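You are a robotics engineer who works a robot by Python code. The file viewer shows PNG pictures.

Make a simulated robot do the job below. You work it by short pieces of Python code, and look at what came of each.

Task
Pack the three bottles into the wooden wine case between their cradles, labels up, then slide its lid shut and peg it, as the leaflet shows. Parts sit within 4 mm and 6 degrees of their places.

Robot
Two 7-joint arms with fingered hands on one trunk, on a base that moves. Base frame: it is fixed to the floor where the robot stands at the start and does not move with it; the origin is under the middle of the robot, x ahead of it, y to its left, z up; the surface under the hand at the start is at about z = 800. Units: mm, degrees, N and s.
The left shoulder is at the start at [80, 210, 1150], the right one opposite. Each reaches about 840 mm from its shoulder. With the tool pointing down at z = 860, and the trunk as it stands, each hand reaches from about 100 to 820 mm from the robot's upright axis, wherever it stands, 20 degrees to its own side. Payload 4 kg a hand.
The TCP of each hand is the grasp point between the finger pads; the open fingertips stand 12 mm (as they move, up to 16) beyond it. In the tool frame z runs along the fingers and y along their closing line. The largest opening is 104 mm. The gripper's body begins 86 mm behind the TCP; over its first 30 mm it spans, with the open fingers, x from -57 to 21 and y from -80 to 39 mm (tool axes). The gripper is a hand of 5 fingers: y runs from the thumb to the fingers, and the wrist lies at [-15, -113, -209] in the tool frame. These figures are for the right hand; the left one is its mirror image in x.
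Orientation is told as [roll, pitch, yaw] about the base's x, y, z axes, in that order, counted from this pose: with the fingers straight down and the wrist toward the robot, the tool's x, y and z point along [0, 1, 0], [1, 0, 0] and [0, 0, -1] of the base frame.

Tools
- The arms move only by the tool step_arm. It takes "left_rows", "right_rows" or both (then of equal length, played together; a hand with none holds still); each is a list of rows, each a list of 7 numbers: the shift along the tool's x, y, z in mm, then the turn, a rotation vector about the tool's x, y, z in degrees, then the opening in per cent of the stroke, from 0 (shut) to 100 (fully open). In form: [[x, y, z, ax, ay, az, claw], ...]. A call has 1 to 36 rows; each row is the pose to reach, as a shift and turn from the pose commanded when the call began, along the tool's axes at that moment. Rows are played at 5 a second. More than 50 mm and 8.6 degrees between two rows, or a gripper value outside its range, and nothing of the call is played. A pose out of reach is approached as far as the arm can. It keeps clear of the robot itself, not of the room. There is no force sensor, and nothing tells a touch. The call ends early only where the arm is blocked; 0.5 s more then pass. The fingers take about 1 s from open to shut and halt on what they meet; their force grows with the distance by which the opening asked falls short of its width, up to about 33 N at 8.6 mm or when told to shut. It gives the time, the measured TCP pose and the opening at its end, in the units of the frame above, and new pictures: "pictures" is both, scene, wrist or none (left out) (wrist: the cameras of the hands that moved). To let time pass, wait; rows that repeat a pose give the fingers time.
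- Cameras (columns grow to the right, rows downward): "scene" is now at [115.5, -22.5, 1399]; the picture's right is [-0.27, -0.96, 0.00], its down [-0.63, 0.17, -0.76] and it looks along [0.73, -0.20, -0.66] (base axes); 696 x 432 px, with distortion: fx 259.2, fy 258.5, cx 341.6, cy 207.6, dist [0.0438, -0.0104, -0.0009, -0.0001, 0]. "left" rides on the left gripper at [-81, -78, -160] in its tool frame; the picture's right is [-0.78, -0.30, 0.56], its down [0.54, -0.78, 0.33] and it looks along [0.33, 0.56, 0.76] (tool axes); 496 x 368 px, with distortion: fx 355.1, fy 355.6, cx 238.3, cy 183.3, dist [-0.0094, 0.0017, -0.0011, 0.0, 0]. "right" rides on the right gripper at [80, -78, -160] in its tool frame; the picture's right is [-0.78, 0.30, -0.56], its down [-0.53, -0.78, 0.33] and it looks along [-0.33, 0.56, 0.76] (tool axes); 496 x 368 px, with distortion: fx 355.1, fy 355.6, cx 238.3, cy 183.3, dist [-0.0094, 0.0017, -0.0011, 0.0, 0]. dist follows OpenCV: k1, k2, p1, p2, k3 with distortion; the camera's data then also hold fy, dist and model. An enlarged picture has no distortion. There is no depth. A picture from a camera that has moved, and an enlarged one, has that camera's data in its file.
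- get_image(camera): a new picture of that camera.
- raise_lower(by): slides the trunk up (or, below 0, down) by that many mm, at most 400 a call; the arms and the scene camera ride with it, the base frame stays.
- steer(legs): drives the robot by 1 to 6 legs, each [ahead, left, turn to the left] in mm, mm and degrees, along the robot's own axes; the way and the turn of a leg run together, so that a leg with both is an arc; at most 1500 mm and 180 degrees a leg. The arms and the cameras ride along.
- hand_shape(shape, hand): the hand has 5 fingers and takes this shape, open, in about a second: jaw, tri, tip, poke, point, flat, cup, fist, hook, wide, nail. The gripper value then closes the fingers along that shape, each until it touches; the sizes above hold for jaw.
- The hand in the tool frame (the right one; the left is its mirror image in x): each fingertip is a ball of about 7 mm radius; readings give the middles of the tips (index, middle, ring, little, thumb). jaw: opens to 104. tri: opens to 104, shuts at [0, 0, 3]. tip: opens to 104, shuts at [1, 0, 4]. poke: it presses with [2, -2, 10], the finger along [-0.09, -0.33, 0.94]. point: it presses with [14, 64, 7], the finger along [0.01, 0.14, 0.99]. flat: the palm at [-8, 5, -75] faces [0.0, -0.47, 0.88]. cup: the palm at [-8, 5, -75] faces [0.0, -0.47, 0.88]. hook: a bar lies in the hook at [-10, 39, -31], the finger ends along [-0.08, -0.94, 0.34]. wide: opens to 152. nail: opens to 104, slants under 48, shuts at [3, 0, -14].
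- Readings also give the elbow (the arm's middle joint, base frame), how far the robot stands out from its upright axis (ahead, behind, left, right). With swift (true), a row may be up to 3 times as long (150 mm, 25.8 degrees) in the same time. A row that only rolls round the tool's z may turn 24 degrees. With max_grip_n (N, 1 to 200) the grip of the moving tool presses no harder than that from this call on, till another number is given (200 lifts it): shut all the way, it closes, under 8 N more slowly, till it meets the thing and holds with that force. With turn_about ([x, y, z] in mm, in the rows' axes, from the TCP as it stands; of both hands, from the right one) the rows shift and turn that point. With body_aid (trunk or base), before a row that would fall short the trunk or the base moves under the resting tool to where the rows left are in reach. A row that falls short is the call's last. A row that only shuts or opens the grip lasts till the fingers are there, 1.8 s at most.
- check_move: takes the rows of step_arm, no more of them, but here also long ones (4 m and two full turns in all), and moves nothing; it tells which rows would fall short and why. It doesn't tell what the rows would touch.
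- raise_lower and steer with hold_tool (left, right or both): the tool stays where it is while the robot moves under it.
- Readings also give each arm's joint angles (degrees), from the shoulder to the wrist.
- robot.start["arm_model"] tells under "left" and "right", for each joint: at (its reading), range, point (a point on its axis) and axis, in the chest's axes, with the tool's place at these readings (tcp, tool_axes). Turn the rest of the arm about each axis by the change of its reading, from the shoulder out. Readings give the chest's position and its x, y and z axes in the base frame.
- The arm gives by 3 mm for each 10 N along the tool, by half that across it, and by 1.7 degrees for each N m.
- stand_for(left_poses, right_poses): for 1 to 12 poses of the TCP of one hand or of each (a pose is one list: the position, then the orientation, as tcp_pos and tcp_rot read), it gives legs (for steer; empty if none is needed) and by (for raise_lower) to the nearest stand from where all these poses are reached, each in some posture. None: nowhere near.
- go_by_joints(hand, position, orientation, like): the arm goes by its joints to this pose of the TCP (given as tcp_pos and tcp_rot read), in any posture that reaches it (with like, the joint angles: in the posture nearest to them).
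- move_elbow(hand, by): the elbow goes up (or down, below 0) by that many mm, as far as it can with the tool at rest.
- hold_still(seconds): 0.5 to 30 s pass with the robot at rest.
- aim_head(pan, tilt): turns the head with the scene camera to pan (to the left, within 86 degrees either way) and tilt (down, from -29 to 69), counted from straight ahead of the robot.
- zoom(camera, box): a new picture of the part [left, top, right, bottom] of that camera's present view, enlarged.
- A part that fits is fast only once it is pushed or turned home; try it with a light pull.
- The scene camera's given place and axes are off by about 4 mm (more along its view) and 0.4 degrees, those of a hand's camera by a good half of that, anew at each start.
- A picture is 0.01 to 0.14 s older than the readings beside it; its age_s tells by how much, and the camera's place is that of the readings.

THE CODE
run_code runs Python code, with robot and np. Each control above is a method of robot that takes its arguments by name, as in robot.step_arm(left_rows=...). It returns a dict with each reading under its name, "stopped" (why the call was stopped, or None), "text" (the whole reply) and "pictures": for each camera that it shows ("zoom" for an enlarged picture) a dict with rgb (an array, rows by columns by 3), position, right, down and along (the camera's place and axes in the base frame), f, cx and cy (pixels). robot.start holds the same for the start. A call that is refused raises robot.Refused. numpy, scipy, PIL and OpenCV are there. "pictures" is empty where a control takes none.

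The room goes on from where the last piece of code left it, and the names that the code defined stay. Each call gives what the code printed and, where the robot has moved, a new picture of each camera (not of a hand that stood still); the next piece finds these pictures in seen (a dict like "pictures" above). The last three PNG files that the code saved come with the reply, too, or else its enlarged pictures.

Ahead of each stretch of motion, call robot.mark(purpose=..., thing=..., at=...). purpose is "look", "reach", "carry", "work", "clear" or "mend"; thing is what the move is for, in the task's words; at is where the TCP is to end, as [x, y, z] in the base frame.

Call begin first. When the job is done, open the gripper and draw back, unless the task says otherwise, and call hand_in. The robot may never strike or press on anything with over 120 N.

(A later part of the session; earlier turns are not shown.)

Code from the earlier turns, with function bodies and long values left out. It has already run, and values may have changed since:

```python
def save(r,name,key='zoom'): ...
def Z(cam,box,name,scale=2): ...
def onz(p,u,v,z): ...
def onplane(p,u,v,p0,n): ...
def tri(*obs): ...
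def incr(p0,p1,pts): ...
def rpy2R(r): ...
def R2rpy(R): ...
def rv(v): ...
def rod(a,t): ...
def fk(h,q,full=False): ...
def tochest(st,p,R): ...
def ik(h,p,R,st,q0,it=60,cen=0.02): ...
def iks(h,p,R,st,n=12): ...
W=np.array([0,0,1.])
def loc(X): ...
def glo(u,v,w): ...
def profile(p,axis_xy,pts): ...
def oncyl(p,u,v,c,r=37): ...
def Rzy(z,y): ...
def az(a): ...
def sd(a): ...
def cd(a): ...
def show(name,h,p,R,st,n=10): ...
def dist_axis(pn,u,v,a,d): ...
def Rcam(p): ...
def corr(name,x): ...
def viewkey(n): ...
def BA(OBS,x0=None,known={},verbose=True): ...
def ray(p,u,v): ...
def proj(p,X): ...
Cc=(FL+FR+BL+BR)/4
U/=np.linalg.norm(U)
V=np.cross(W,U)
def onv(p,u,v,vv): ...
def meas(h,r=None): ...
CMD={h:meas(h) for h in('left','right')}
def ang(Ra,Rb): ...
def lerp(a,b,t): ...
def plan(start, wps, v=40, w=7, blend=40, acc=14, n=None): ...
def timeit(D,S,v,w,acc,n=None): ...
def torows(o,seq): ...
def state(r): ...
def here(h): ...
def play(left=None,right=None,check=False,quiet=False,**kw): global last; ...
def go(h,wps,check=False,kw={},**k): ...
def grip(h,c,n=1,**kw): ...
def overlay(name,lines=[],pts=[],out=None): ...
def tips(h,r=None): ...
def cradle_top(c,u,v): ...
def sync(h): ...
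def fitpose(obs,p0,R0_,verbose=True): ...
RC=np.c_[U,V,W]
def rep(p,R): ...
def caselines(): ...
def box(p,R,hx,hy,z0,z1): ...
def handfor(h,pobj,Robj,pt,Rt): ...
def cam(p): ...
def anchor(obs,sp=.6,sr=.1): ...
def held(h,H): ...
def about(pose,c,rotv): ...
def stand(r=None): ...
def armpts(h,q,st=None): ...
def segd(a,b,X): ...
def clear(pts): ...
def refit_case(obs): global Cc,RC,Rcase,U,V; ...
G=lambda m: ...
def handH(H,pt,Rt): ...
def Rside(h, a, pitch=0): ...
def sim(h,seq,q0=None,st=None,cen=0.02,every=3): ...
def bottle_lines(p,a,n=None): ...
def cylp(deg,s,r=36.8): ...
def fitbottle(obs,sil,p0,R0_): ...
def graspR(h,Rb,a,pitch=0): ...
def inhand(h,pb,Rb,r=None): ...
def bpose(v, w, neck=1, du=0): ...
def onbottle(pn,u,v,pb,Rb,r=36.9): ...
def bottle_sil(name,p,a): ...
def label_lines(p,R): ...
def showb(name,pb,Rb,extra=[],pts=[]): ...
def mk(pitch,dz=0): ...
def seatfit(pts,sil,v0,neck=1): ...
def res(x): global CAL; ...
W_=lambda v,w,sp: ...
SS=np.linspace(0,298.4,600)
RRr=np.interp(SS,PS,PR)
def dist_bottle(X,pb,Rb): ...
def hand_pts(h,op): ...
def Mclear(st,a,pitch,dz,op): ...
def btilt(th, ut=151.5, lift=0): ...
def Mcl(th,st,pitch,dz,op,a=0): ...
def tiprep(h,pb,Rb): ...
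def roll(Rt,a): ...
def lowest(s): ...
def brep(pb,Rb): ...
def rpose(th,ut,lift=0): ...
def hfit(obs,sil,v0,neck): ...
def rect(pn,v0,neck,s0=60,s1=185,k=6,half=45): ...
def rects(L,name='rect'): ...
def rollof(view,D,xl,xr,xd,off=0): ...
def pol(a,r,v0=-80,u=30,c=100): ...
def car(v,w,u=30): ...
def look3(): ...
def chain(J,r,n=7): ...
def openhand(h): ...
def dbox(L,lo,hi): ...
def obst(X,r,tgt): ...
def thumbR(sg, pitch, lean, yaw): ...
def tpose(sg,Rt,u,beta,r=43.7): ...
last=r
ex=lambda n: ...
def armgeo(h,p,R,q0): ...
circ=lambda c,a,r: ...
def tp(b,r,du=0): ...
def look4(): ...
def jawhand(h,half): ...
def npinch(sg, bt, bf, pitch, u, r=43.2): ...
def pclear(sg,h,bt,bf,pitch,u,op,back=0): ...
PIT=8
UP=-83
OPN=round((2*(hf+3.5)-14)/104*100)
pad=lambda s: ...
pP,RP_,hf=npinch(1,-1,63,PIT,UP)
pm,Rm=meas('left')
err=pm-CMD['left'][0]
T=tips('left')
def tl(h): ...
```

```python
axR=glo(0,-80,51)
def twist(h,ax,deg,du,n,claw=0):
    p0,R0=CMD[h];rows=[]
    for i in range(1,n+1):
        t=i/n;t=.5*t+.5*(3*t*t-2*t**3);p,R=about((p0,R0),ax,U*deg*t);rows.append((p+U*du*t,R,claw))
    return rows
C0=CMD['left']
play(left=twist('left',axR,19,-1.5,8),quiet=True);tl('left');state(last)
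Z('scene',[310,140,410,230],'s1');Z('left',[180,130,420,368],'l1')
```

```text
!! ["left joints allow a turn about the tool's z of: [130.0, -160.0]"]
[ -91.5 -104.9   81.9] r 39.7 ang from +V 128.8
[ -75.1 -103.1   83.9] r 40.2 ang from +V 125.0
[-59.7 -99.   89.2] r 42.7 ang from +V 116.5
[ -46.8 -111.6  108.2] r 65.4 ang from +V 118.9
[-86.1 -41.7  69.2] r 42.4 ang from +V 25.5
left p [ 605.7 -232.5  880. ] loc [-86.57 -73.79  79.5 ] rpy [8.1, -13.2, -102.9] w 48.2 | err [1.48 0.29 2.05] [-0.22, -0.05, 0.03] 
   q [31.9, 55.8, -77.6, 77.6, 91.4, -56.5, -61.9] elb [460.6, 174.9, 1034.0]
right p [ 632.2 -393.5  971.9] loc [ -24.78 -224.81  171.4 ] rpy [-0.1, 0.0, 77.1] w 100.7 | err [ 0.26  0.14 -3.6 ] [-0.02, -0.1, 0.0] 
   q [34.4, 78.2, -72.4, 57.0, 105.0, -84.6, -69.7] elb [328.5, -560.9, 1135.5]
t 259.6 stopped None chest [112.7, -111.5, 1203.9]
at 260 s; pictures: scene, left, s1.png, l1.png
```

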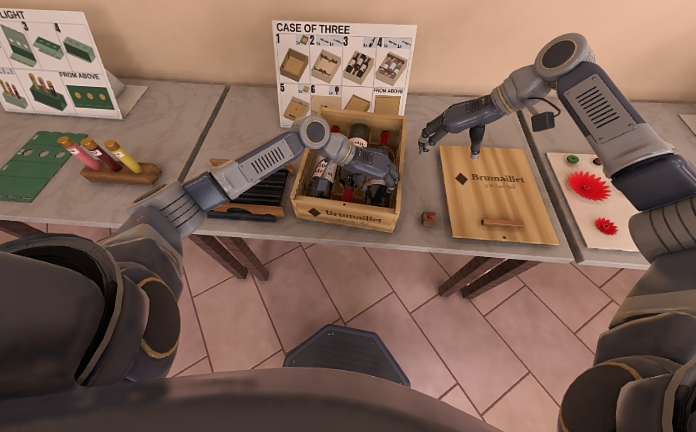

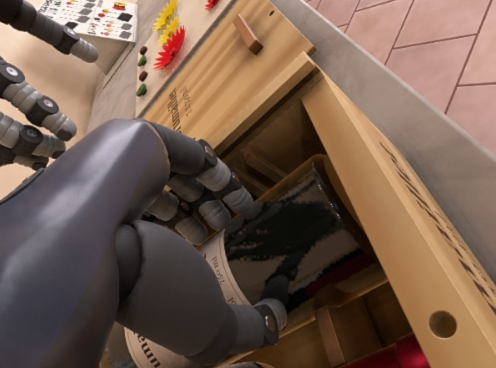

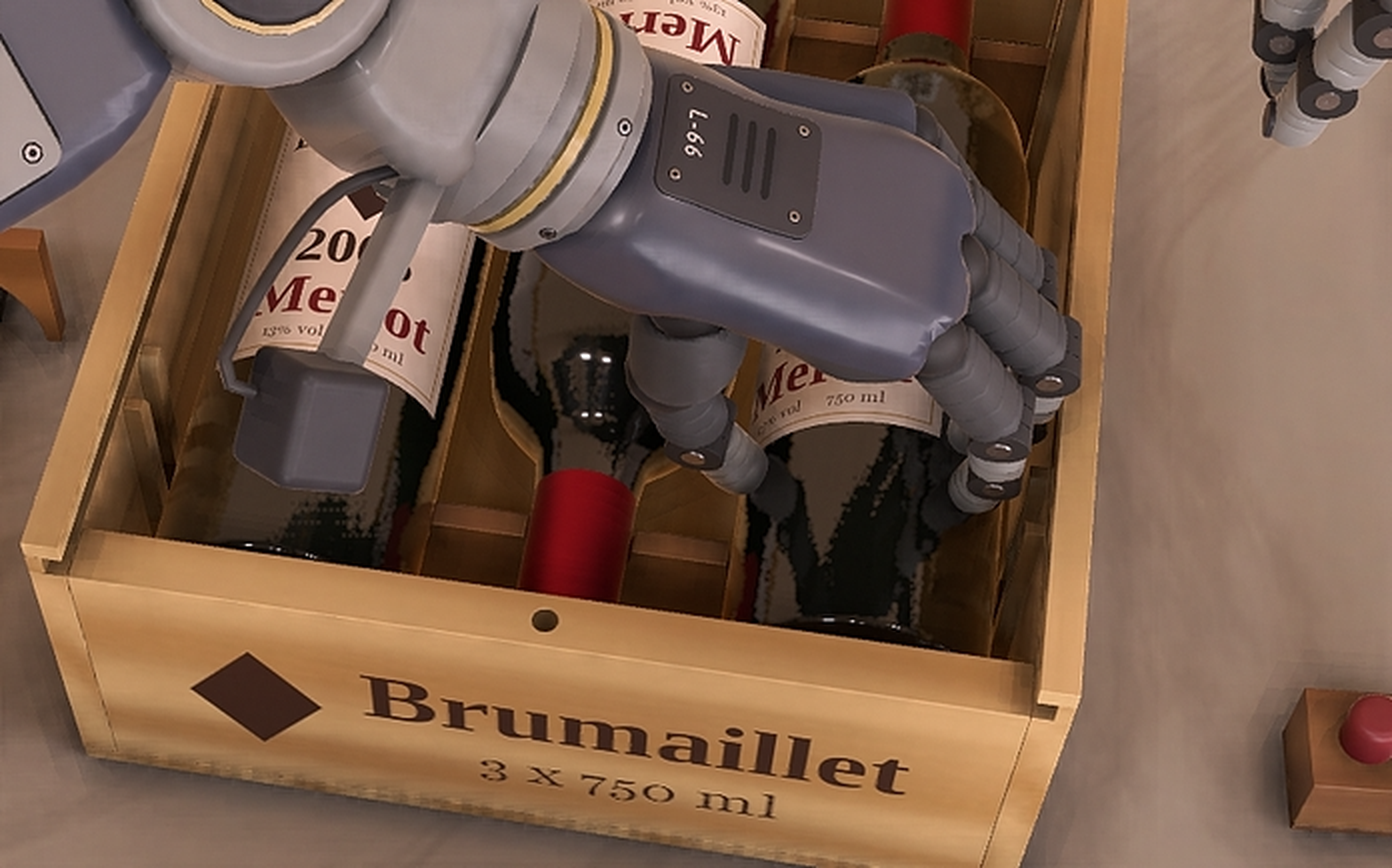

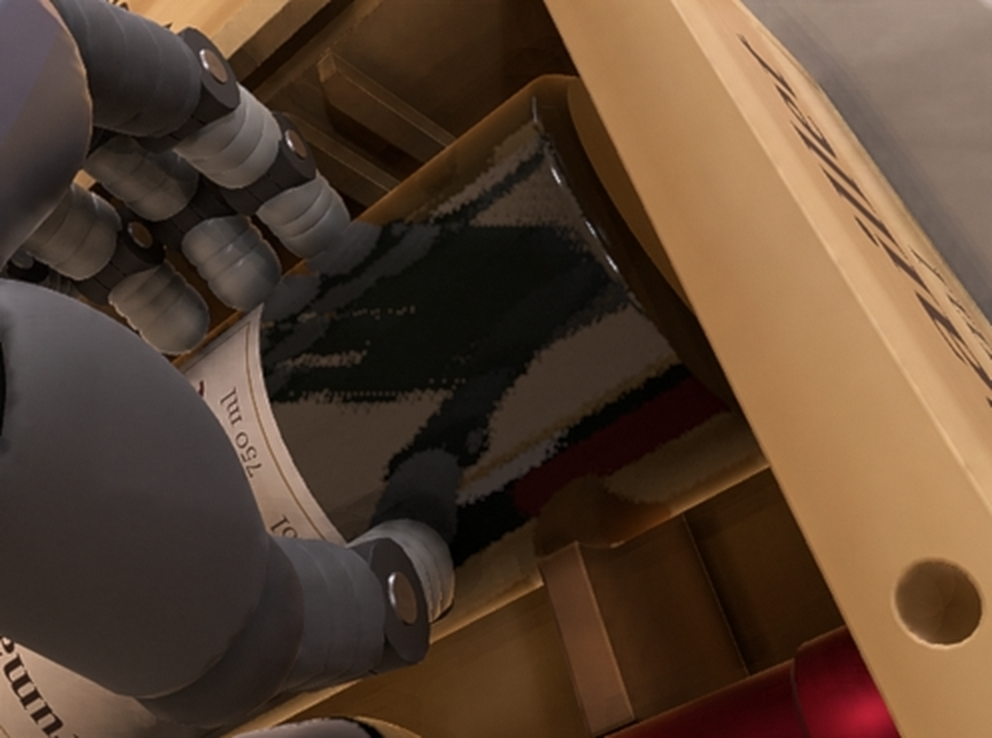

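```python
print(np.array(last['left_fingertips']).round(1), last['left_opening'] if 'left_opening' in last else [k for k in last if k.startswith('left')])
def tpose(sg,h,v,w,tau,op,pitch=8,u=-85):
    # thumb tip centre at (u,sg*v,w); closing line tilted tau; op in per cent
    y=-sg*V*cd(tau)+W*sd(tau);z=np.cross(U,y);z*=-np.sign(z[2]);R=Rzy(z*cd(pitch)+U*sd(pitch),y)
    half=op*1.04/2+7.0
    return glo(u,sg*v,w)-R@np.array([0,-half,2.7]),R,op
def clr(sg,h,pose):
    p,R,op=pose;X,r,idx=jawhand(h,op*.52+7);X=X@R.T+p;L=(X-Cc)@RC
    dM=dist_bottle(X,*bpose(0,51,-1))-r;dR=dist_bottle(X,*bpose(-80*sg,51,1))-r
    dw=dbox(L,(-170,-133,0) if sg>0 else (-170,122.8,0),(170,-122.8,110.2) if sg>0 else (170,133,110.2))-r
    o=obst(X,r,None)
    return dict(M=round(float(dM.min()),1),wall=round(float(dw.min()),1),thumbR=round(float(dR[idx==0].min()),1),fingR=round(float(dR[(idx>0)&(idx<5)].min()),1),crad=round(o['crad']),other=round(o['L' if sg>0 else 'R']))
for bt in(-6,-10,-14,-18):
  for tau,op in((28,70),(30,70),(32,68),(32,72),(34,68)):
    ps=tpose(1,'left',-80+44*cd(bt),51+44*sd(bt),tau,op);print(bt,tau,op,clr(1,'left',ps))
```

```text
[[ -5.6  30.8   4. ]
 [ 11.   29.5   4. ]
 [ 27.1  26.8   0.1]
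 [ 42.1  43.4 -13.5]
 [  0.1 -33.6   2.7]] ['left_tcp_pos', 'left_tcp_rot', 'left_width', 'left_shape', 'left_fingertips', 'left_joint angles', 'left_elbow', "left joints allow a turn about the tool's z of"]
-6 28 70 {'M': 5.9, 'wall': 1.9, 'thumbR': 0.1, 'fingR': 4.5, 'crad': 5, 'other': 47}
-6 30 70 {'M': 5.1, 'wall': 3.3, 'thumbR': 0.2, 'fingR': 5.5, 'crad': 5, 'other': 43}
-6 32 68 {'M': 3.9, 'wall': 6.6, 'thumbR': 0.1, 'fingR': 4.6, 'crad': 5, 'other': 38}
-6 32 72 {'M': 4.8, 'wall': 3.1, 'thumbR': 0.2, 'fingR': 8.5, 'crad': 5, 'other': 40}
-6 34 68 {'M': 3.2, 'wall': 8.2, 'thumbR': 0.2, 'fingR': 5.8, 'crad': 5, 'other': 34}
-10 28 70 {'M': 4.9, 'wall': 1.5, 'thumbR': 0.1, 'fingR': 2.6, 'crad': 5, 'other': 44}
-10 30 70 {'M': 4.1, 'wall': 2.9, 'thumbR': 0.1, 'fingR': 3.5, 'crad': 5, 'other': 40}
-10 32 68 {'M': 2.6, 'wall': 6.2, 'thumbR': 0.1, 'fingR': 2.5, 'crad': 4, 'other': 36}
-10 32 72 {'M': 3.6, 'wall': 2.7, 'thumbR': 0.2, 'fingR': 6.5, 'crad': 5, 'other': 37}
-10 34 68 {'M': 1.7, 'wall': 7.7, 'thumbR': 0.1, 'fingR': 3.5, 'crad': 4, 'other': 32}
-14 28 70 {'M': 4.0, 'wall': 0.8, 'thumbR': 0.1, 'fingR': 1.1, 'crad': 4, 'other': 42}
-14 30 70 {'M': 3.1, 'wall': 2.3, 'thumbR': 0.1, 'fingR': 1.9, 'crad': 4, 'other': 38}
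-14 32 68 {'M': 1.7, 'wall': 5.5, 'thumbR': 0.1, 'fingR': 0.6, 'crad': 4, 'other': 33}
-14 32 72 {'M': 2.7, 'wall': 2.0, 'thumbR': 0.1, 'fingR': 4.7, 'crad': 4, 'other': 34}
-14 34 68 {'M': 0.6, 'wall': 7.1, 'thumbR': 0.1, 'fingR': 1.5, 'crad': 4, 'other': 29}
-18 28 70 {'M': 3.5, 'wall': -0.0, 'thumbR': 0.1, 'fingR': -0.2, 'crad': 3, 'other': 39}
-18 30 70 {'M': 2.4, 'wall': 1.4, 'thumbR': 0.1, 'fingR': 0.4, 'crad': 3, 'other': 35}
-18 32 68 {'M': 0.8, 'wall': 4.7, 'thumbR': 0.1, 'fingR': -0.9, 'crad': 3, 'other': 30}
-18 32 72 {'M': 1.9, 'wall': 1.2, 'thumbR': 0.1, 'fingR': 3.1, 'crad': 3, 'other': 32}
-18 34 68 {'M': -0.3, 'wall': 6.2, 'thumbR': 0.1, 'fingR': -0.2, 'crad': 3, 'other': 26}
at 260 s; pictures: none, as the robot has not moved
```

```python
pm,Rm=meas('left')
def arcpose(bt,r,tau,op,sg=1,h='left',u=-85): return tpose(sg,h,-80+r*cd(bt),51+r*sd(bt),tau,op,u=u)
path=[(pm-Rm[:,2]*1.5,Rm,57),arcpose(14,47,20,63),arcpose(4,46.5,26,67),arcpose(-6,46,31,69),arcpose(-13,45,33.5,70)]
for ps in path: print(loc(ps[0]).round(1),clr(1,'left',ps))
for bt in(-13,-5,5,15,22): print(bt,clr(1,'left',arcpose(bt,39.5,33.5,70)))
```

```text
[-86.8 -73.5  80.9] {'M': 17.2, 'wall': -1.7, 'thumbR': 1.8, 'fingR': 1.6, 'crad': 15, 'other': 72}
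[-85.4 -70.8  78.5] {'M': 11.3, 'wall': 2.2, 'thumbR': 3.1, 'fingR': 3.6, 'crad': 10, 'other': 64}
[-85.4 -70.   75. ] {'M': 7.4, 'wall': 5.0, 'thumbR': 2.7, 'fingR': 4.6, 'crad': 7, 'other': 56}
[-85.4 -69.6  70.6] {'M': 2.7, 'wall': 7.0, 'thumbR': 2.2, 'fingR': 3.7, 'crad': 5, 'other': 40}
[-85.4 -70.9  67.1] {'M': 0.8, 'wall': 6.1, 'thumbR': 1.1, 'fingR': 3.0, 'crad': 4, 'other': 31}
-13 {'M': 5.9, 'wall': 0.8, 'thumbR': -4.4, 'fingR': 7.4, 'crad': 4, 'other': 33}
-5 {'M': 8.1, 'wall': 1.6, 'thumbR': -4.3, 'fingR': 11.0, 'crad': 6, 'other': 38}
5 {'M': 11.1, 'wall': 1.6, 'thumbR': -4.3, 'fingR': 16.6, 'crad': 7, 'other': 45}
15 {'M': 14.6, 'wall': 0.4, 'thumbR': -4.3, 'fingR': 22.9, 'crad': 10, 'other': 52}
22 {'M': 17.4, 'wall': -0.7, 'thumbR': -4.3, 'fingR': 27.6, 'crad': 13, 'other': 57}
at 260 s; pictures: none, as the robot has not moved
```

```python
e0=pm-CMD['left'][0];e1=np.array([0.2,-0.7,-1.3])
path=[(pm-Rm[:,2]*1.5+V*1,Rm,56),arcpose(14,47,20,63),arcpose(4,46.5,26,67),arcpose(-6,46,31,69),arcpose(-12,45,33,70)]
es=[e0,e0*.6+e1*.4,e0*.3+e1*.7,e1,e1]
rows=[(CMD['left'][0],CMD['left'][1],55)]+[(p-e,R,c) for (p,R,c),e in zip(path,es)]
robot.mark(purpose='mend',thing='right bottle (turn its label up)',at=list(map(float,path[-1][0])))
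play(left=rows,quiet=True);tl('left');state(last);print(np.array(last['left_fingertips']).round(1))
Z('scene',[310,140,410,230],'s1');Z('left',[180,130,420,368],'l1')
```

```text
!! ["left joints allow a turn about the tool's z of: [110.0, -230.0]"]
[ -88.7 -109.9   89.9] r 49.1 ang from +V 127.6
[ -72.3 -108.5   92.2] r 50.1 ang from +V 124.7
[ -55.5 -103.8   96.9] r 51.7 ang from +V 117.3
[-42.9 -96.4 110.2] r 61.4 ang from +V 105.5
[-83.9 -35.   43.7] r 45.6 ang from +V -9.2
left p [ 609.4 -228.8  869.9] loc [-83.79 -69.36  69.4 ] rpy [8.2, -33.1, -102.8] w 74.0 | err [2.1  0.47 0.58] [-0.13, -0.14, 0.21] 
   q [36.5, 42.4, -69.3, 69.8, 107.5, -59.4, -87.6] elb [411.1, 173.0, 980.5]
right p [ 632.1 -393.9  971.8] loc [ -24.79 -225.22  171.3 ] rpy [-0.1, 0.0, 77.1] w 100.7 | err [ 0.16 -0.26 -3.7 ] [-0.02, -0.1, 0.0] 
   q [34.4, 78.1, -72.4, 57.0, 105.0, -84.6, -69.7] elb [328.5, -560.9, 1135.5]
t 261.9 stopped None chest [112.7, -111.9, 1204.2]
[[ -5.6  45.2   4.2]
 [ 11.   45.3   3.9]
 [ 28.5  43.9  -0.2]
 [ 43.2  45.  -13.3]
 [ -0.4 -42.8   2.7]]
at 262 s; pictures: scene, left, s1.png, l1.png
```

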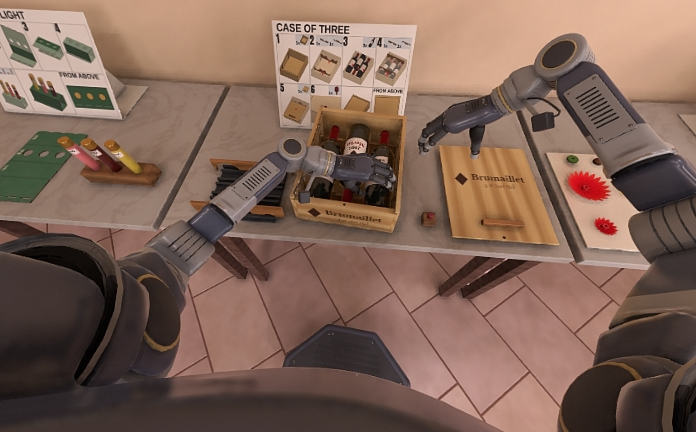

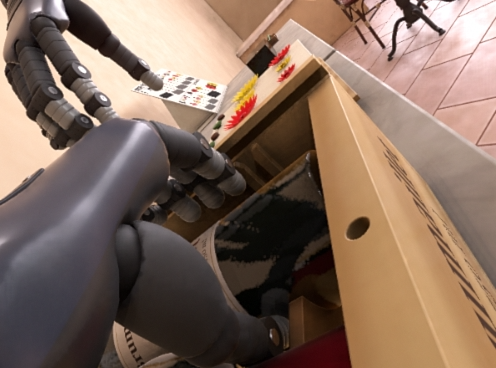

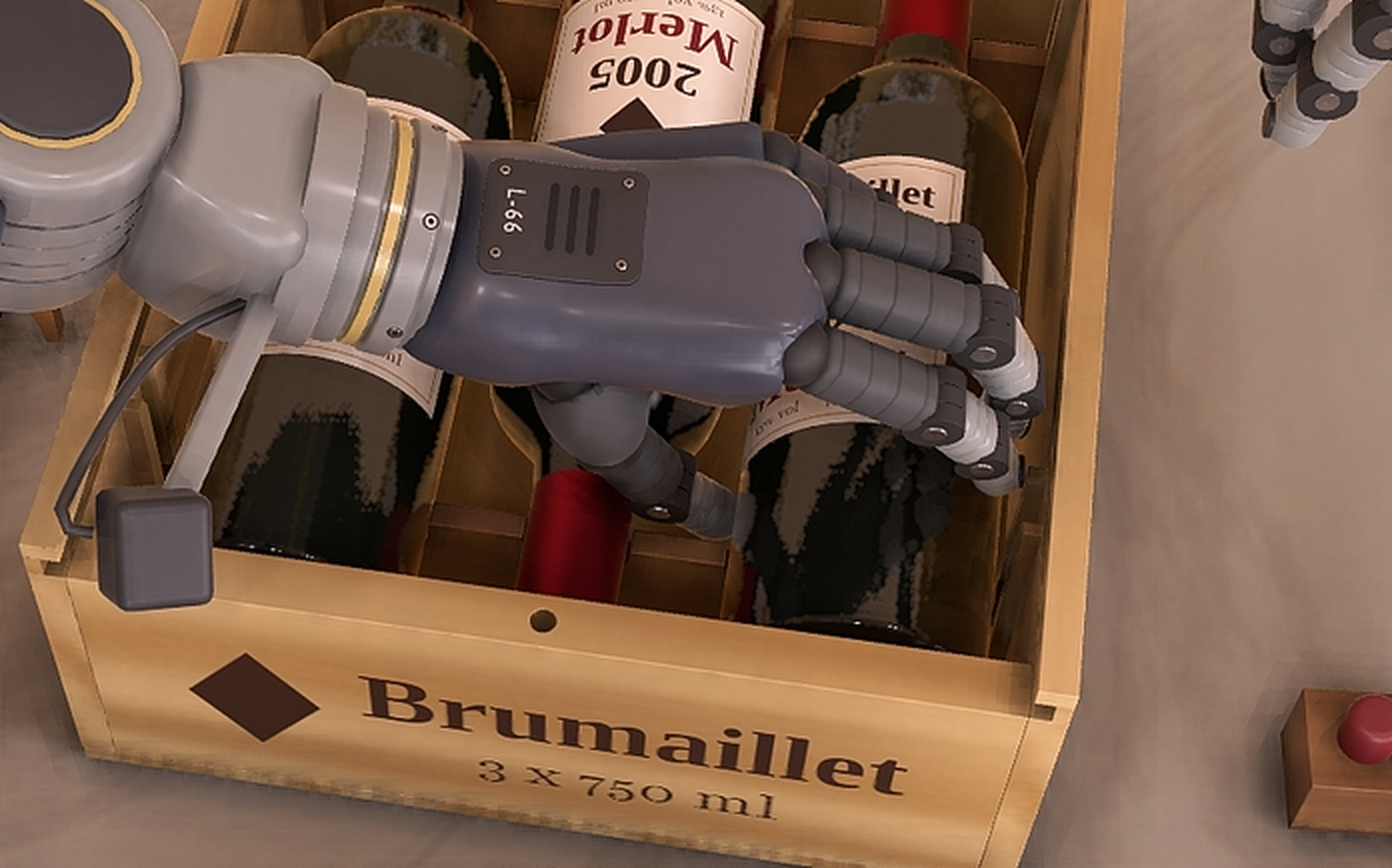

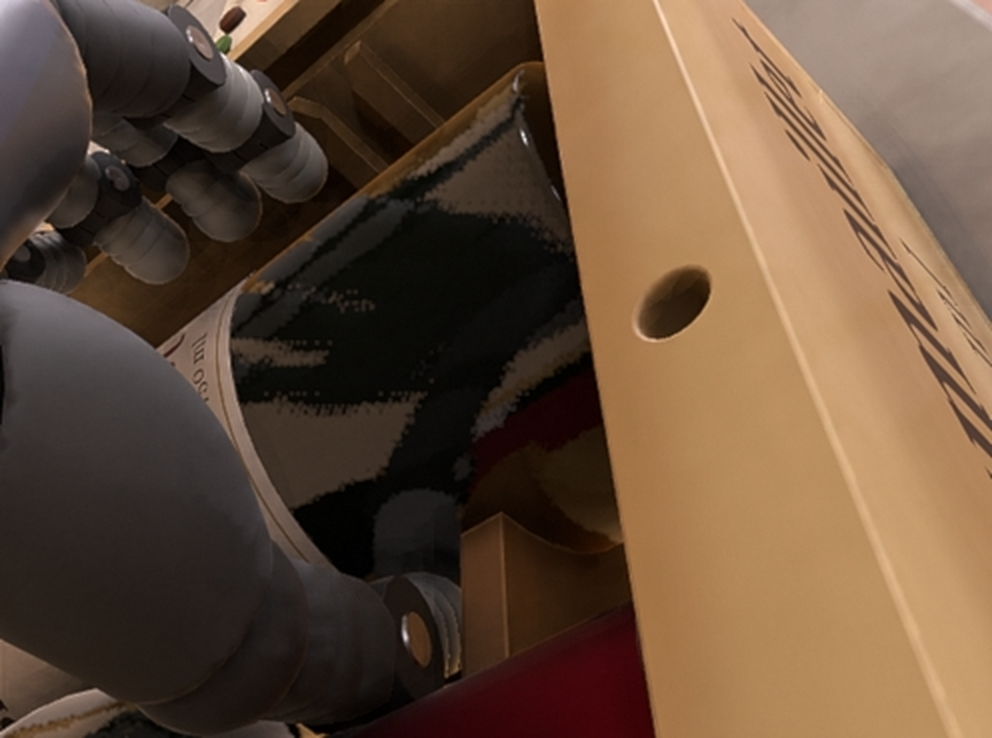

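```python
p0,R0=CMD['left']
play(left=[(p0-V*3.5-W*1,R0,70),(p0-V*6.5-W*1.5,R0,70)],quiet=True);tl('left');state(last);print(np.array(last['left_fingertips']).round(1))
print((meas('left')[0]-CMD['left'][0])@RC)
Z('scene',[310,140,410,230],'s1');Z('left',[180,130,420,368],'l1')
```

```text
!! ["left joints allow a turn about the tool's z of: [110.0, -40.0]"]
[-120.2  -59.1   69.6] r 28.0 ang from +V 41.7
[-126.6  -70.1   81.3] r 31.9 ang from +V 72.0
[-127.2  -81.8   95.1] r 44.1 ang from +V 92.3
[-124.9  -86.   114.2] r 63.5 ang from +V 95.5
[-44.1 -95.6  52.9] r 15.8 ang from +V 172.9
left p [ 607.7 -236.1  866.8] loc [-83.81 -76.85  66.3 ] rpy [8.1, -33.2, -102.7] w 71.4 | err [ 1.85 -0.49 -1.02] [-23.82, -30.5, -96.98] 
   q [35.4, 42.3, -68.9, 69.3, 107.4, -58.8, -87.8] elb [407.8, 169.3, 974.6]
right p [ 632.9 -393.4  973.8] loc [ -24.12 -224.55  173.3 ] rpy [-0.1, 0.0, 77.2] w 100.7 | err [ 0.96  0.24 -1.7 ] [24.27, -30.0, -97.14] 
   q [34.4, 78.1, -72.4, 57.0, 105.0, -84.6, -69.7] elb [325.5, -561.0, 1134.5]
t 262.8 stopped None chest [113.2, -109.8, 1204.4]
[[ -5.8  40.    4.3]
 [ 10.9  44.3   3.9]
 [ 28.5  43.9  -0.2]
 [ 43.2  45.  -13.3]
 [ -0.1 -45.9   2.3]]
[ 1.91 -0.07 -1.02]
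at 263 s; pictures: scene, left, s1.png, l1.png
```

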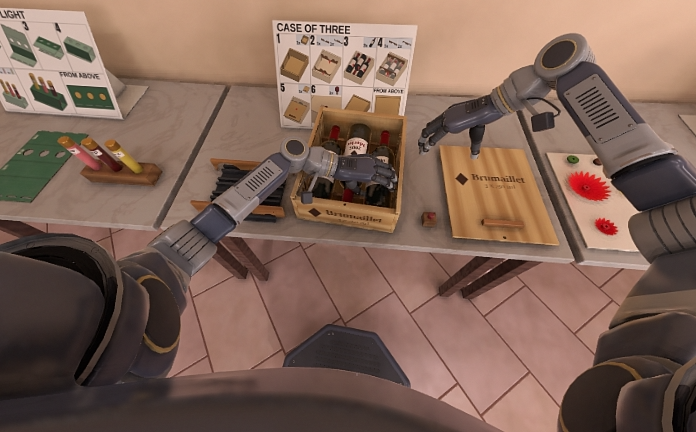

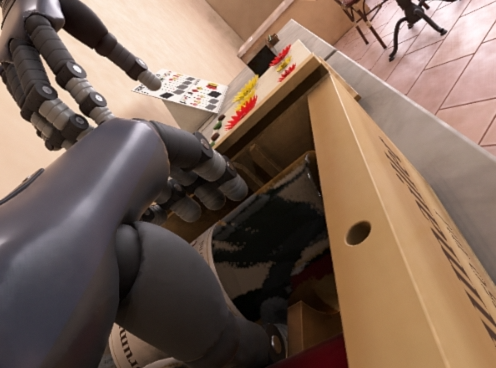

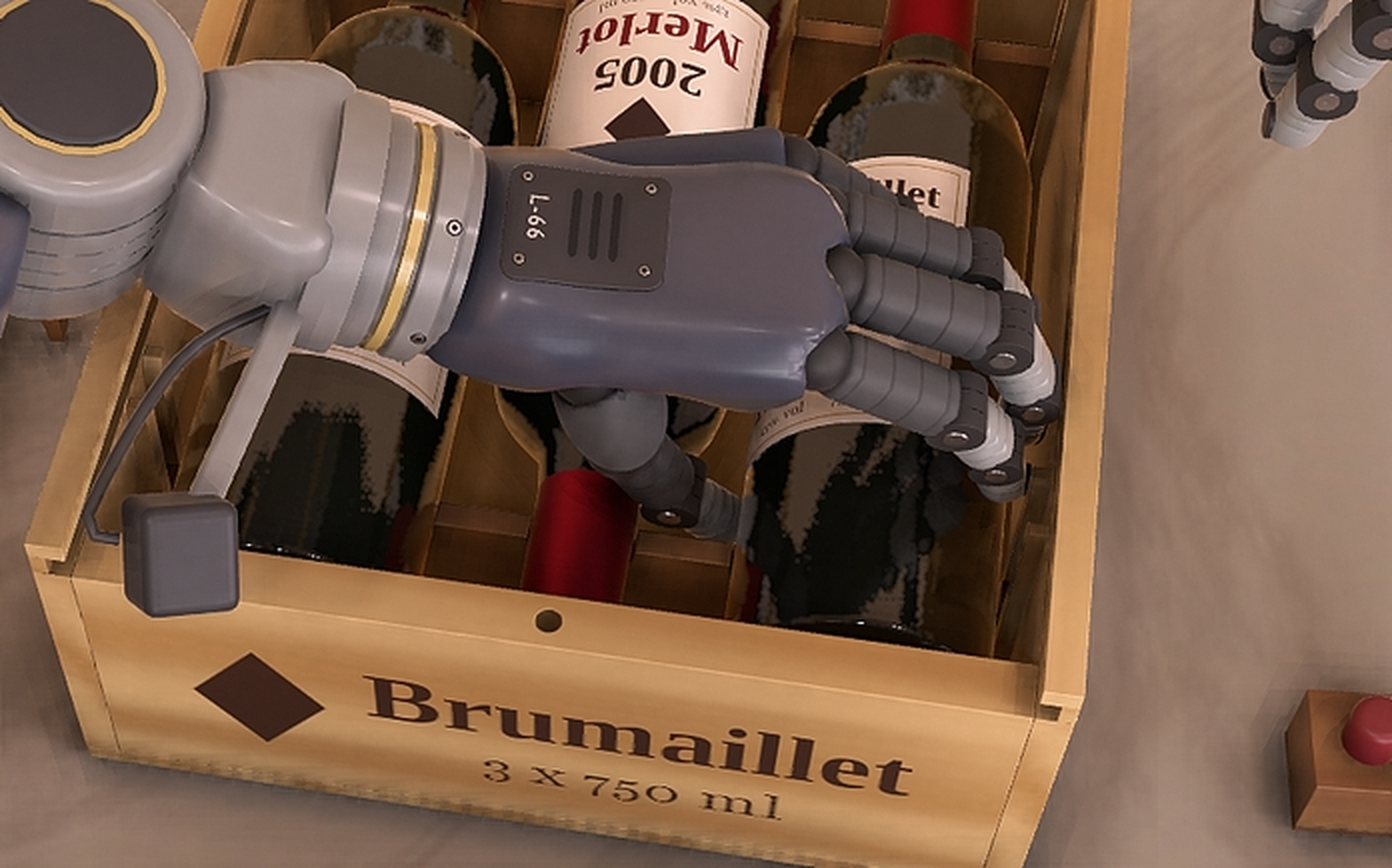

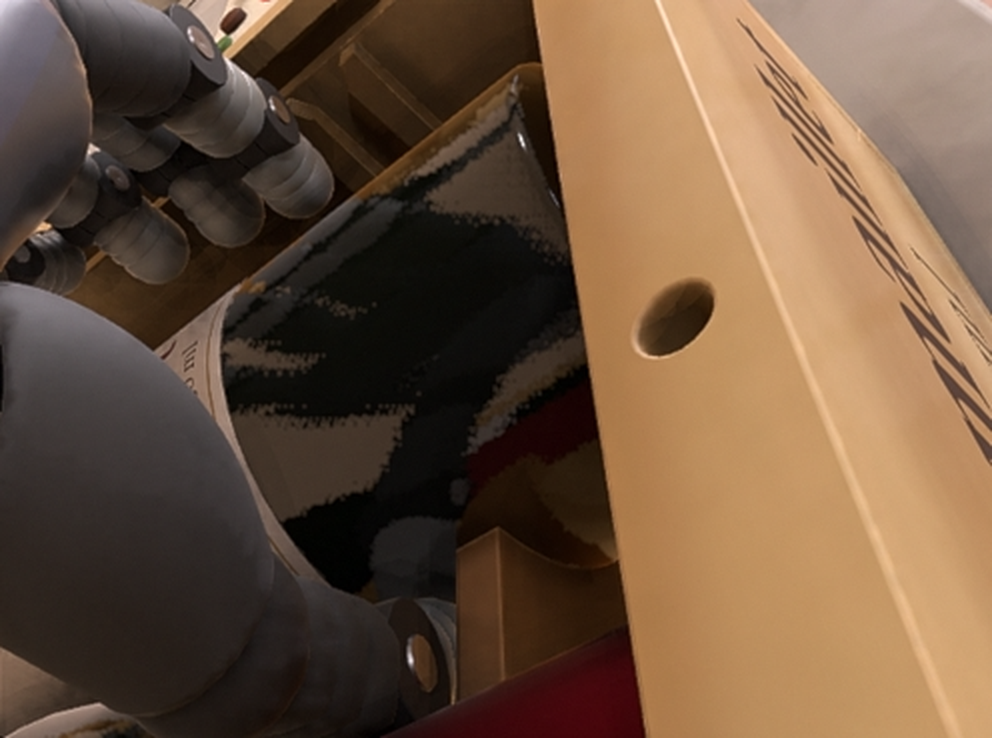

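```python
R0=np.array([[0,1,0],[1,0,0],[0,0,-1.]])
tl('left'); state(last); print(last['text'])
```

```text
[ -88.8 -113.1   84. ] r 46.7 ang from +V 135.1
[ -72.3 -115.2   88.6] r 51.5 ang from +V 133.1
[ -55.5 -111.2   93.9] r 53.0 ang from +V 126.0
[ -42.8 -103.8  107.1] r 60.9 ang from +V 113.0
[-83.7 -39.7  39.2] r 42.0 ang from +V -16.3
left p [ 607.7 -236.1  866.8] loc [-83.81 -76.85  66.3 ] rpy [8.1, -33.2, -102.7] w 71.4 | err [ 1.85 -0.49 -1.02] [-0.21, -0.04, 0.26] 
   q [35.4, 42.3, -68.9, 69.3, 107.4, -58.8, -87.8] elb [407.8, 169.3, 974.6]
right p [ 632.9 -393.4  973.8] loc [ -24.12 -224.55  173.3 ] rpy [-0.1, 0.0, 77.2] w 100.7 | err [ 0.96  0.24 -1.7 ] [-0.02, -0.1, 0.1] 
   q [34.4, 78.1, -72.4, 57.0, 105.0, -84.6, -69.7] elb [325.5, -561.0, 1134.5]
t 262.8 stopped None chest [113.2, -109.8, 1204.4]
time: 262.8
left_tcp_pos: [607.7, -236.1, 866.8]
left_tcp_rot: [8.1, -33.2, -102.7]
left_width: 71.4
left_shape: jaw
left_fingertips: [[-5.8, 40.0, 4.3], [10.9, 44.3, 3.9], [28.5, 43.9, -0.2], [43.2, 45.0, -13.3], [-0.1, -45.9, 2.3]]
left_joint angles: [35.4, 42.3, -68.9, 69.3, 107.4, -58.8, -87.8]
left_elbow: [407.8, 169.3, 974.6]
right_tcp_pos: [632.9, -393.4, 973.8]
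right_tcp_rot: [-0.1, 0.0, 77.2]
right_width: 100.7
right_shape: jaw
right_fingertips: [[5.8, 57.9, 3.0], [-11.5, 58.7, 3.5], [-27.7, 59.6, -0.4], [-42.7, 55.5, -18.1], [-0.2, -58.5, 1.7]]
right_joint angles: [34.4, 78.1, -72.4, 57.0, 105.0, -84.6, -69.7]
right_elbow: [325.5, -561.0, 1134.5]
left joints allow a turn about the tool's z of: [110.0, -40.0]
trunk travel left (down, up): [-579.0, 261.0]
robot x, y, heading: [108.5, -114.4, -12.9]
stands out: [635.0, 270.0, 415.0, 462.0]
chest position: [113.2, -109.8, 1204.4]
chest axes: [[0.9752, -0.2211, -0.0026], [0.2211, 0.9752, -0.0008], [0.0027, 0.0002, 1.0]]
head pan, tilt: [10.0, 57.9]
at 263 s; pictures: none, as the robot has not moved
```

```python
print([(int(s),round(float(np.interp(s,SS,RRr)),1)) for s in range(190,300,8)])
for u in(-84,-80,-77):
  for bt,bf in((-12,54),(-14,50),(-16,48),(0,38),(2,40),(4,36)):
    p,R,hf=npinch(1,bt,bf,8,u,r=42);print(u,bt,bf,clr(1,'left',(p,R,(hf-7)/.52)),round((hf-7)/.52))
```

```text
[(190, 36.6), (198, 36.0), (206, 33.8), (214, 29.2), (222, 22.1), (230, 16.5), (238, 14.8), (246, 14.6), (254, 14.6), (262, 14.6), (270, 14.6), (278, 14.6), (286, 14.6), (294, 14.6)]
-84 -12 54 {'M': 1.8, 'wall': 10.4, 'thumbR': -1.6, 'fingR': -2.2, 'crad': 5, 'other': 31} 62
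-84 -14 50 {'M': 2.1, 'wall': 8.1, 'thumbR': -1.6, 'fingR': -2.1, 'crad': 5, 'other': 33} 63
-84 -16 48 {'M': 1.9, 'wall': 7.0, 'thumbR': -1.6, 'fingR': -2.1, 'crad': 4, 'other': 32} 64
-84 0 38 {'M': 9.9, 'wall': -1.8, 'thumbR': -1.6, 'fingR': -2.2, 'crad': 8, 'other': 63} 63
-84 2 40 {'M': 10.2, 'wall': -1.0, 'thumbR': -1.6, 'fingR': -2.2, 'crad': 8, 'other': 63} 62
-84 4 36 {'M': 11.2, 'wall': -3.7, 'thumbR': -1.6, 'fingR': -2.2, 'crad': 8, 'other': 66} 62
-80 -12 54 {'M': 0.8, 'wall': 10.4, 'thumbR': -1.6, 'fingR': -2.2, 'crad': 9, 'other': 31} 62
-80 -14 50 {'M': 1.2, 'wall': 8.1, 'thumbR': -1.6, 'fingR': -2.1, 'crad': 9, 'other': 33} 63
-80 -16 48 {'M': 1.0, 'wall': 7.0, 'thumbR': -1.6, 'fingR': -2.1, 'crad': 8, 'other': 32} 64
-80 0 38 {'M': 7.2, 'wall': -1.8, 'thumbR': -1.6, 'fingR': -2.2, 'crad': 12, 'other': 63} 63
-80 2 40 {'M': 7.6, 'wall': -1.0, 'thumbR': -1.6, 'fingR': -2.2, 'crad': 12, 'other': 63} 62
-80 4 36 {'M': 8.5, 'wall': -3.7, 'thumbR': -1.6, 'fingR': -2.2, 'crad': 12, 'other': 66} 62
-77 -12 54 {'M': -0.7, 'wall': 10.4, 'thumbR': -1.6, 'fingR': -2.2, 'crad': 12, 'other': 31} 62
-77 -14 50 {'M': -0.4, 'wall': 8.1, 'thumbR': -1.6, 'fingR': -2.1, 'crad': 11, 'other': 33} 63
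-77 -16 48 {'M': -0.4, 'wall': 7.0, 'thumbR': -1.6, 'fingR': -2.1, 'crad': 11, 'other': 32} 64
-77 0 38 {'M': 5.2, 'wall': -1.8, 'thumbR': -1.6, 'fingR': -2.2, 'crad': 14, 'other': 63} 63
-77 2 40 {'M': 5.5, 'wall': -1.0, 'thumbR': -1.6, 'fingR': -2.2, 'crad': 15, 'other': 63} 62
-77 4 36 {'M': 6.5, 'wall': -3.7, 'thumbR': -1.6, 'fingR': -2.2, 'crad': 15, 'other': 66} 62
at 263 s; pictures: none, as the robot has not moved
```

```python
pP,RP_,hf=npinch(1,-14,52,8,-80,r=42.5)
e1=np.array([1.9,0.0,-0.3])
play(left=[(pP-e1,RP_,70),(pP-e1,RP_,0),(pP-e1,RP_,0),(pP-e1,RP_,0)],quiet=True);tl('left');state(last);print(np.array(last['left_fingertips']).round(1),loc(pP))
Z('scene',[310,140,410,230],'s1');Z('left',[180,130,420,368],'l1')
```

```text
!! ["left joints allow a turn about the tool's z of: [110.0, -40.0]"]
[ -86.7 -104.2   81.2] r 38.7 ang from +V 128.7
[ -70.  -102.8   82.5] r 38.9 ang from +V 125.9
[-53.4 -96.6  87. ] r 39.7 ang from +V 114.8
[-40.2 -94.7 103. ] r 54.0 ang from +V 105.8
[-81.5 -39.3  41.9] r 41.7 ang from +V -12.6
left p [ 611.7 -231.3  866.4] loc [-80.99 -71.28  65.9 ] rpy [8.4, -32.7, -103.0] w 52.9 | err [ 1.26 -0.58  0.09] [0.22, -0.39, 0.12] 
   q [35.3, 42.6, -68.7, 68.4, 107.5, -59.4, -88.3] elb [410.5, 167.1, 980.0]
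right p [ 632.9 -395.4  973.2] loc [ -23.68 -226.5   172.7 ] rpy [-0.2, 0.0, 77.1] w 100.7 | err [ 0.96 -1.76 -2.3 ] [-0.04, -0.19, 0.0] 
   q [34.4, 78.1, -72.4, 57.0, 105.0, -84.6, -69.7] elb [325.5, -561.0, 1134.5]
t 264.7 stopped None chest [113.8, -111.4, 1203.4]
[[ -6.3  36.    4. ]
 [ 10.5  35.5   4.6]
 [ 27.9  32.7   0. ]
 [ 43.1  39.7 -12.4]
 [ -1.  -39.9   2.8]] [-80.49 -70.58  65.51]
at 265 s; pictures: scene, left, s1.png, l1.png
```

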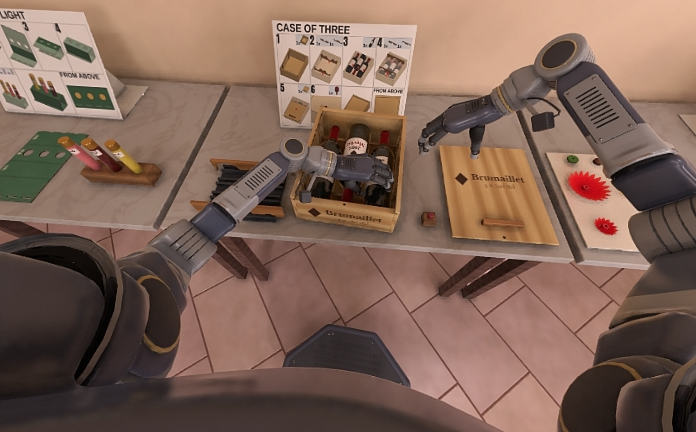

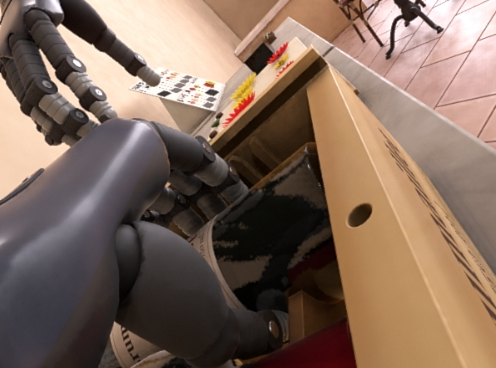

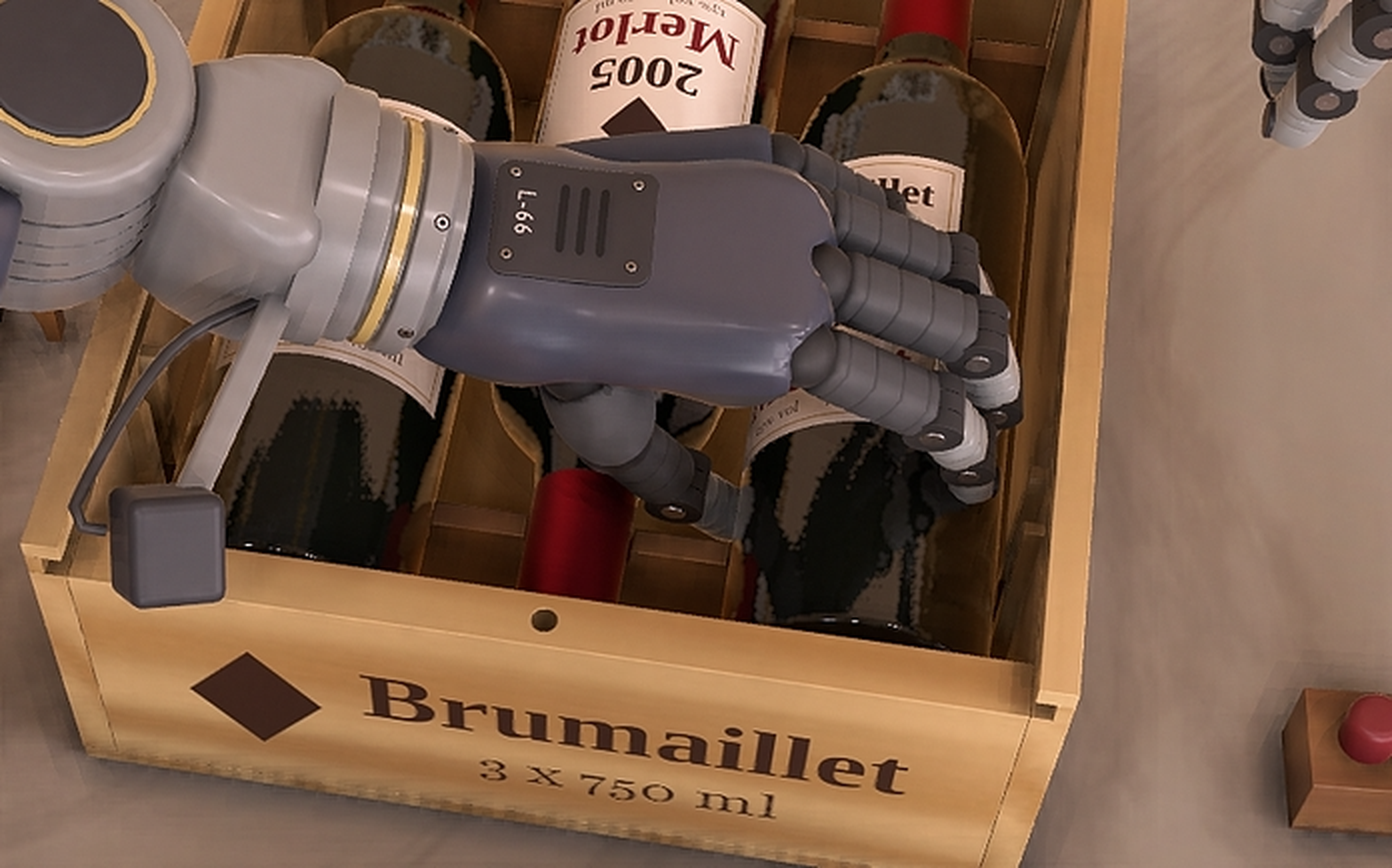

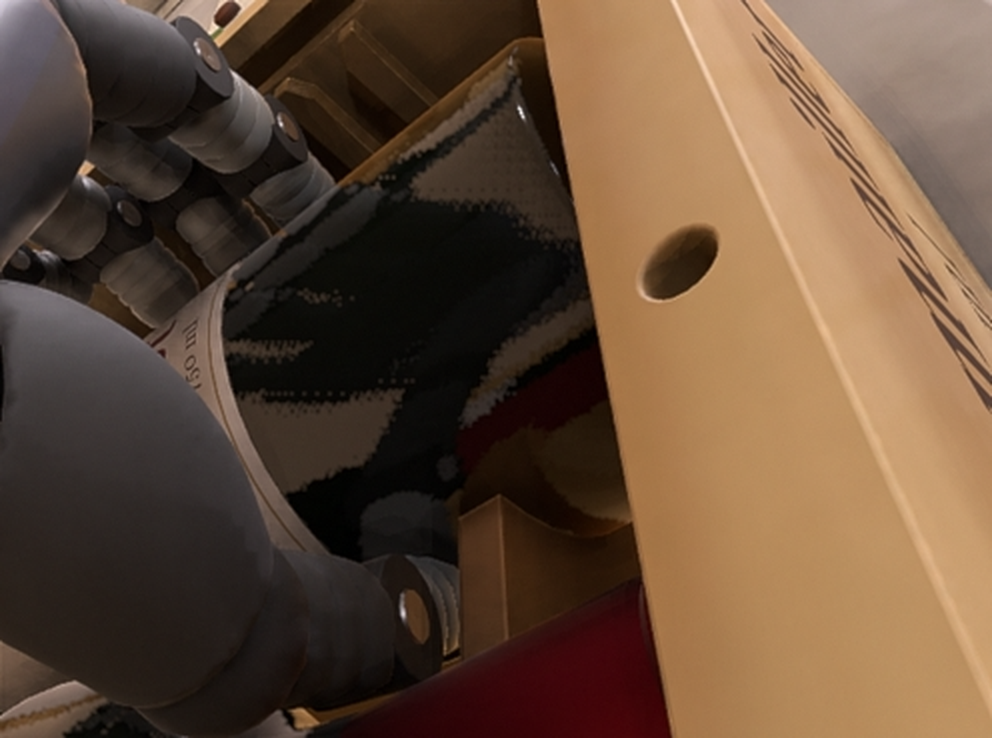

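```python
axR=glo(0,-79.5,49.5)
def twist(h,ax,deg,du,n,lift=0,claw=0):
    p0,Ra=CMD[h];rows=[]
    for i in range(1,n+1):
        t=i/n;t=.5*t+.5*(3*t*t-2*t**3);p,R=about((p0,Ra),ax,U*deg*t);rows.append((p+U*du*t+W*lift*min(1,i/2),R,claw))
    return rows
C0=CMD['left']
play(left=twist('left',axR,17,-2,8,lift=2.5),quiet=True);tl('left');state(last);print(np.array(last['left_fingertips']).round(1))
Z('scene',[310,140,410,230],'s1');Z('left',[180,130,420,368],'l1')
```

```text
!! ["left joints allow a turn about the tool's z of: [120.0, -210.0]"]
[ -88.5 -108.5   76.4] r 38.2 ang from +V 138.3
[ -71.6 -106.4   78.3] r 38.0 ang from +V 134.0
[ -57.  -101.5   83.8] r 39.2 ang from +V 123.2
[ -43.6 -101.    98. ] r 51.4 ang from +V 114.1
[-83.8 -37.1  56.6] r 43.3 ang from +V 7.5
left p [ 608.8 -233.4  871.6] loc [-83.34 -73.98  71.1 ] rpy [8.3, -17.1, -102.9] w 47.2 | err [1.45 1.89 1.02] [-1.14, -0.03, 0.09] 
   q [32.7, 52.9, -76.7, 75.3, 94.8, -55.3, -68.1] elb [448.7, 176.4, 1018.0]
right p [ 632.5 -393.6  973.1] loc [ -24.47 -224.84  172.6 ] rpy [-0.1, 0.1, 77.2] w 100.7 | err [ 0.56  0.04 -2.4 ] [-0.12, -0.08, 0.1] 
   q [34.4, 78.1, -72.4, 57.1, 105.0, -84.6, -69.7] elb [327.3, -560.8, 1136.0]
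t 266.7 stopped None chest [113.6, -110.3, 1204.0]
[[ -5.8  34.6   4.3]
 [ 11.2  33.1   4.3]
 [ 26.7  30.   -0.2]
 [ 41.9  33.7 -11.8]
 [ -0.9 -39.5   2.9]]
at 267 s; pictures: scene, left, s1.png, l1.png
```

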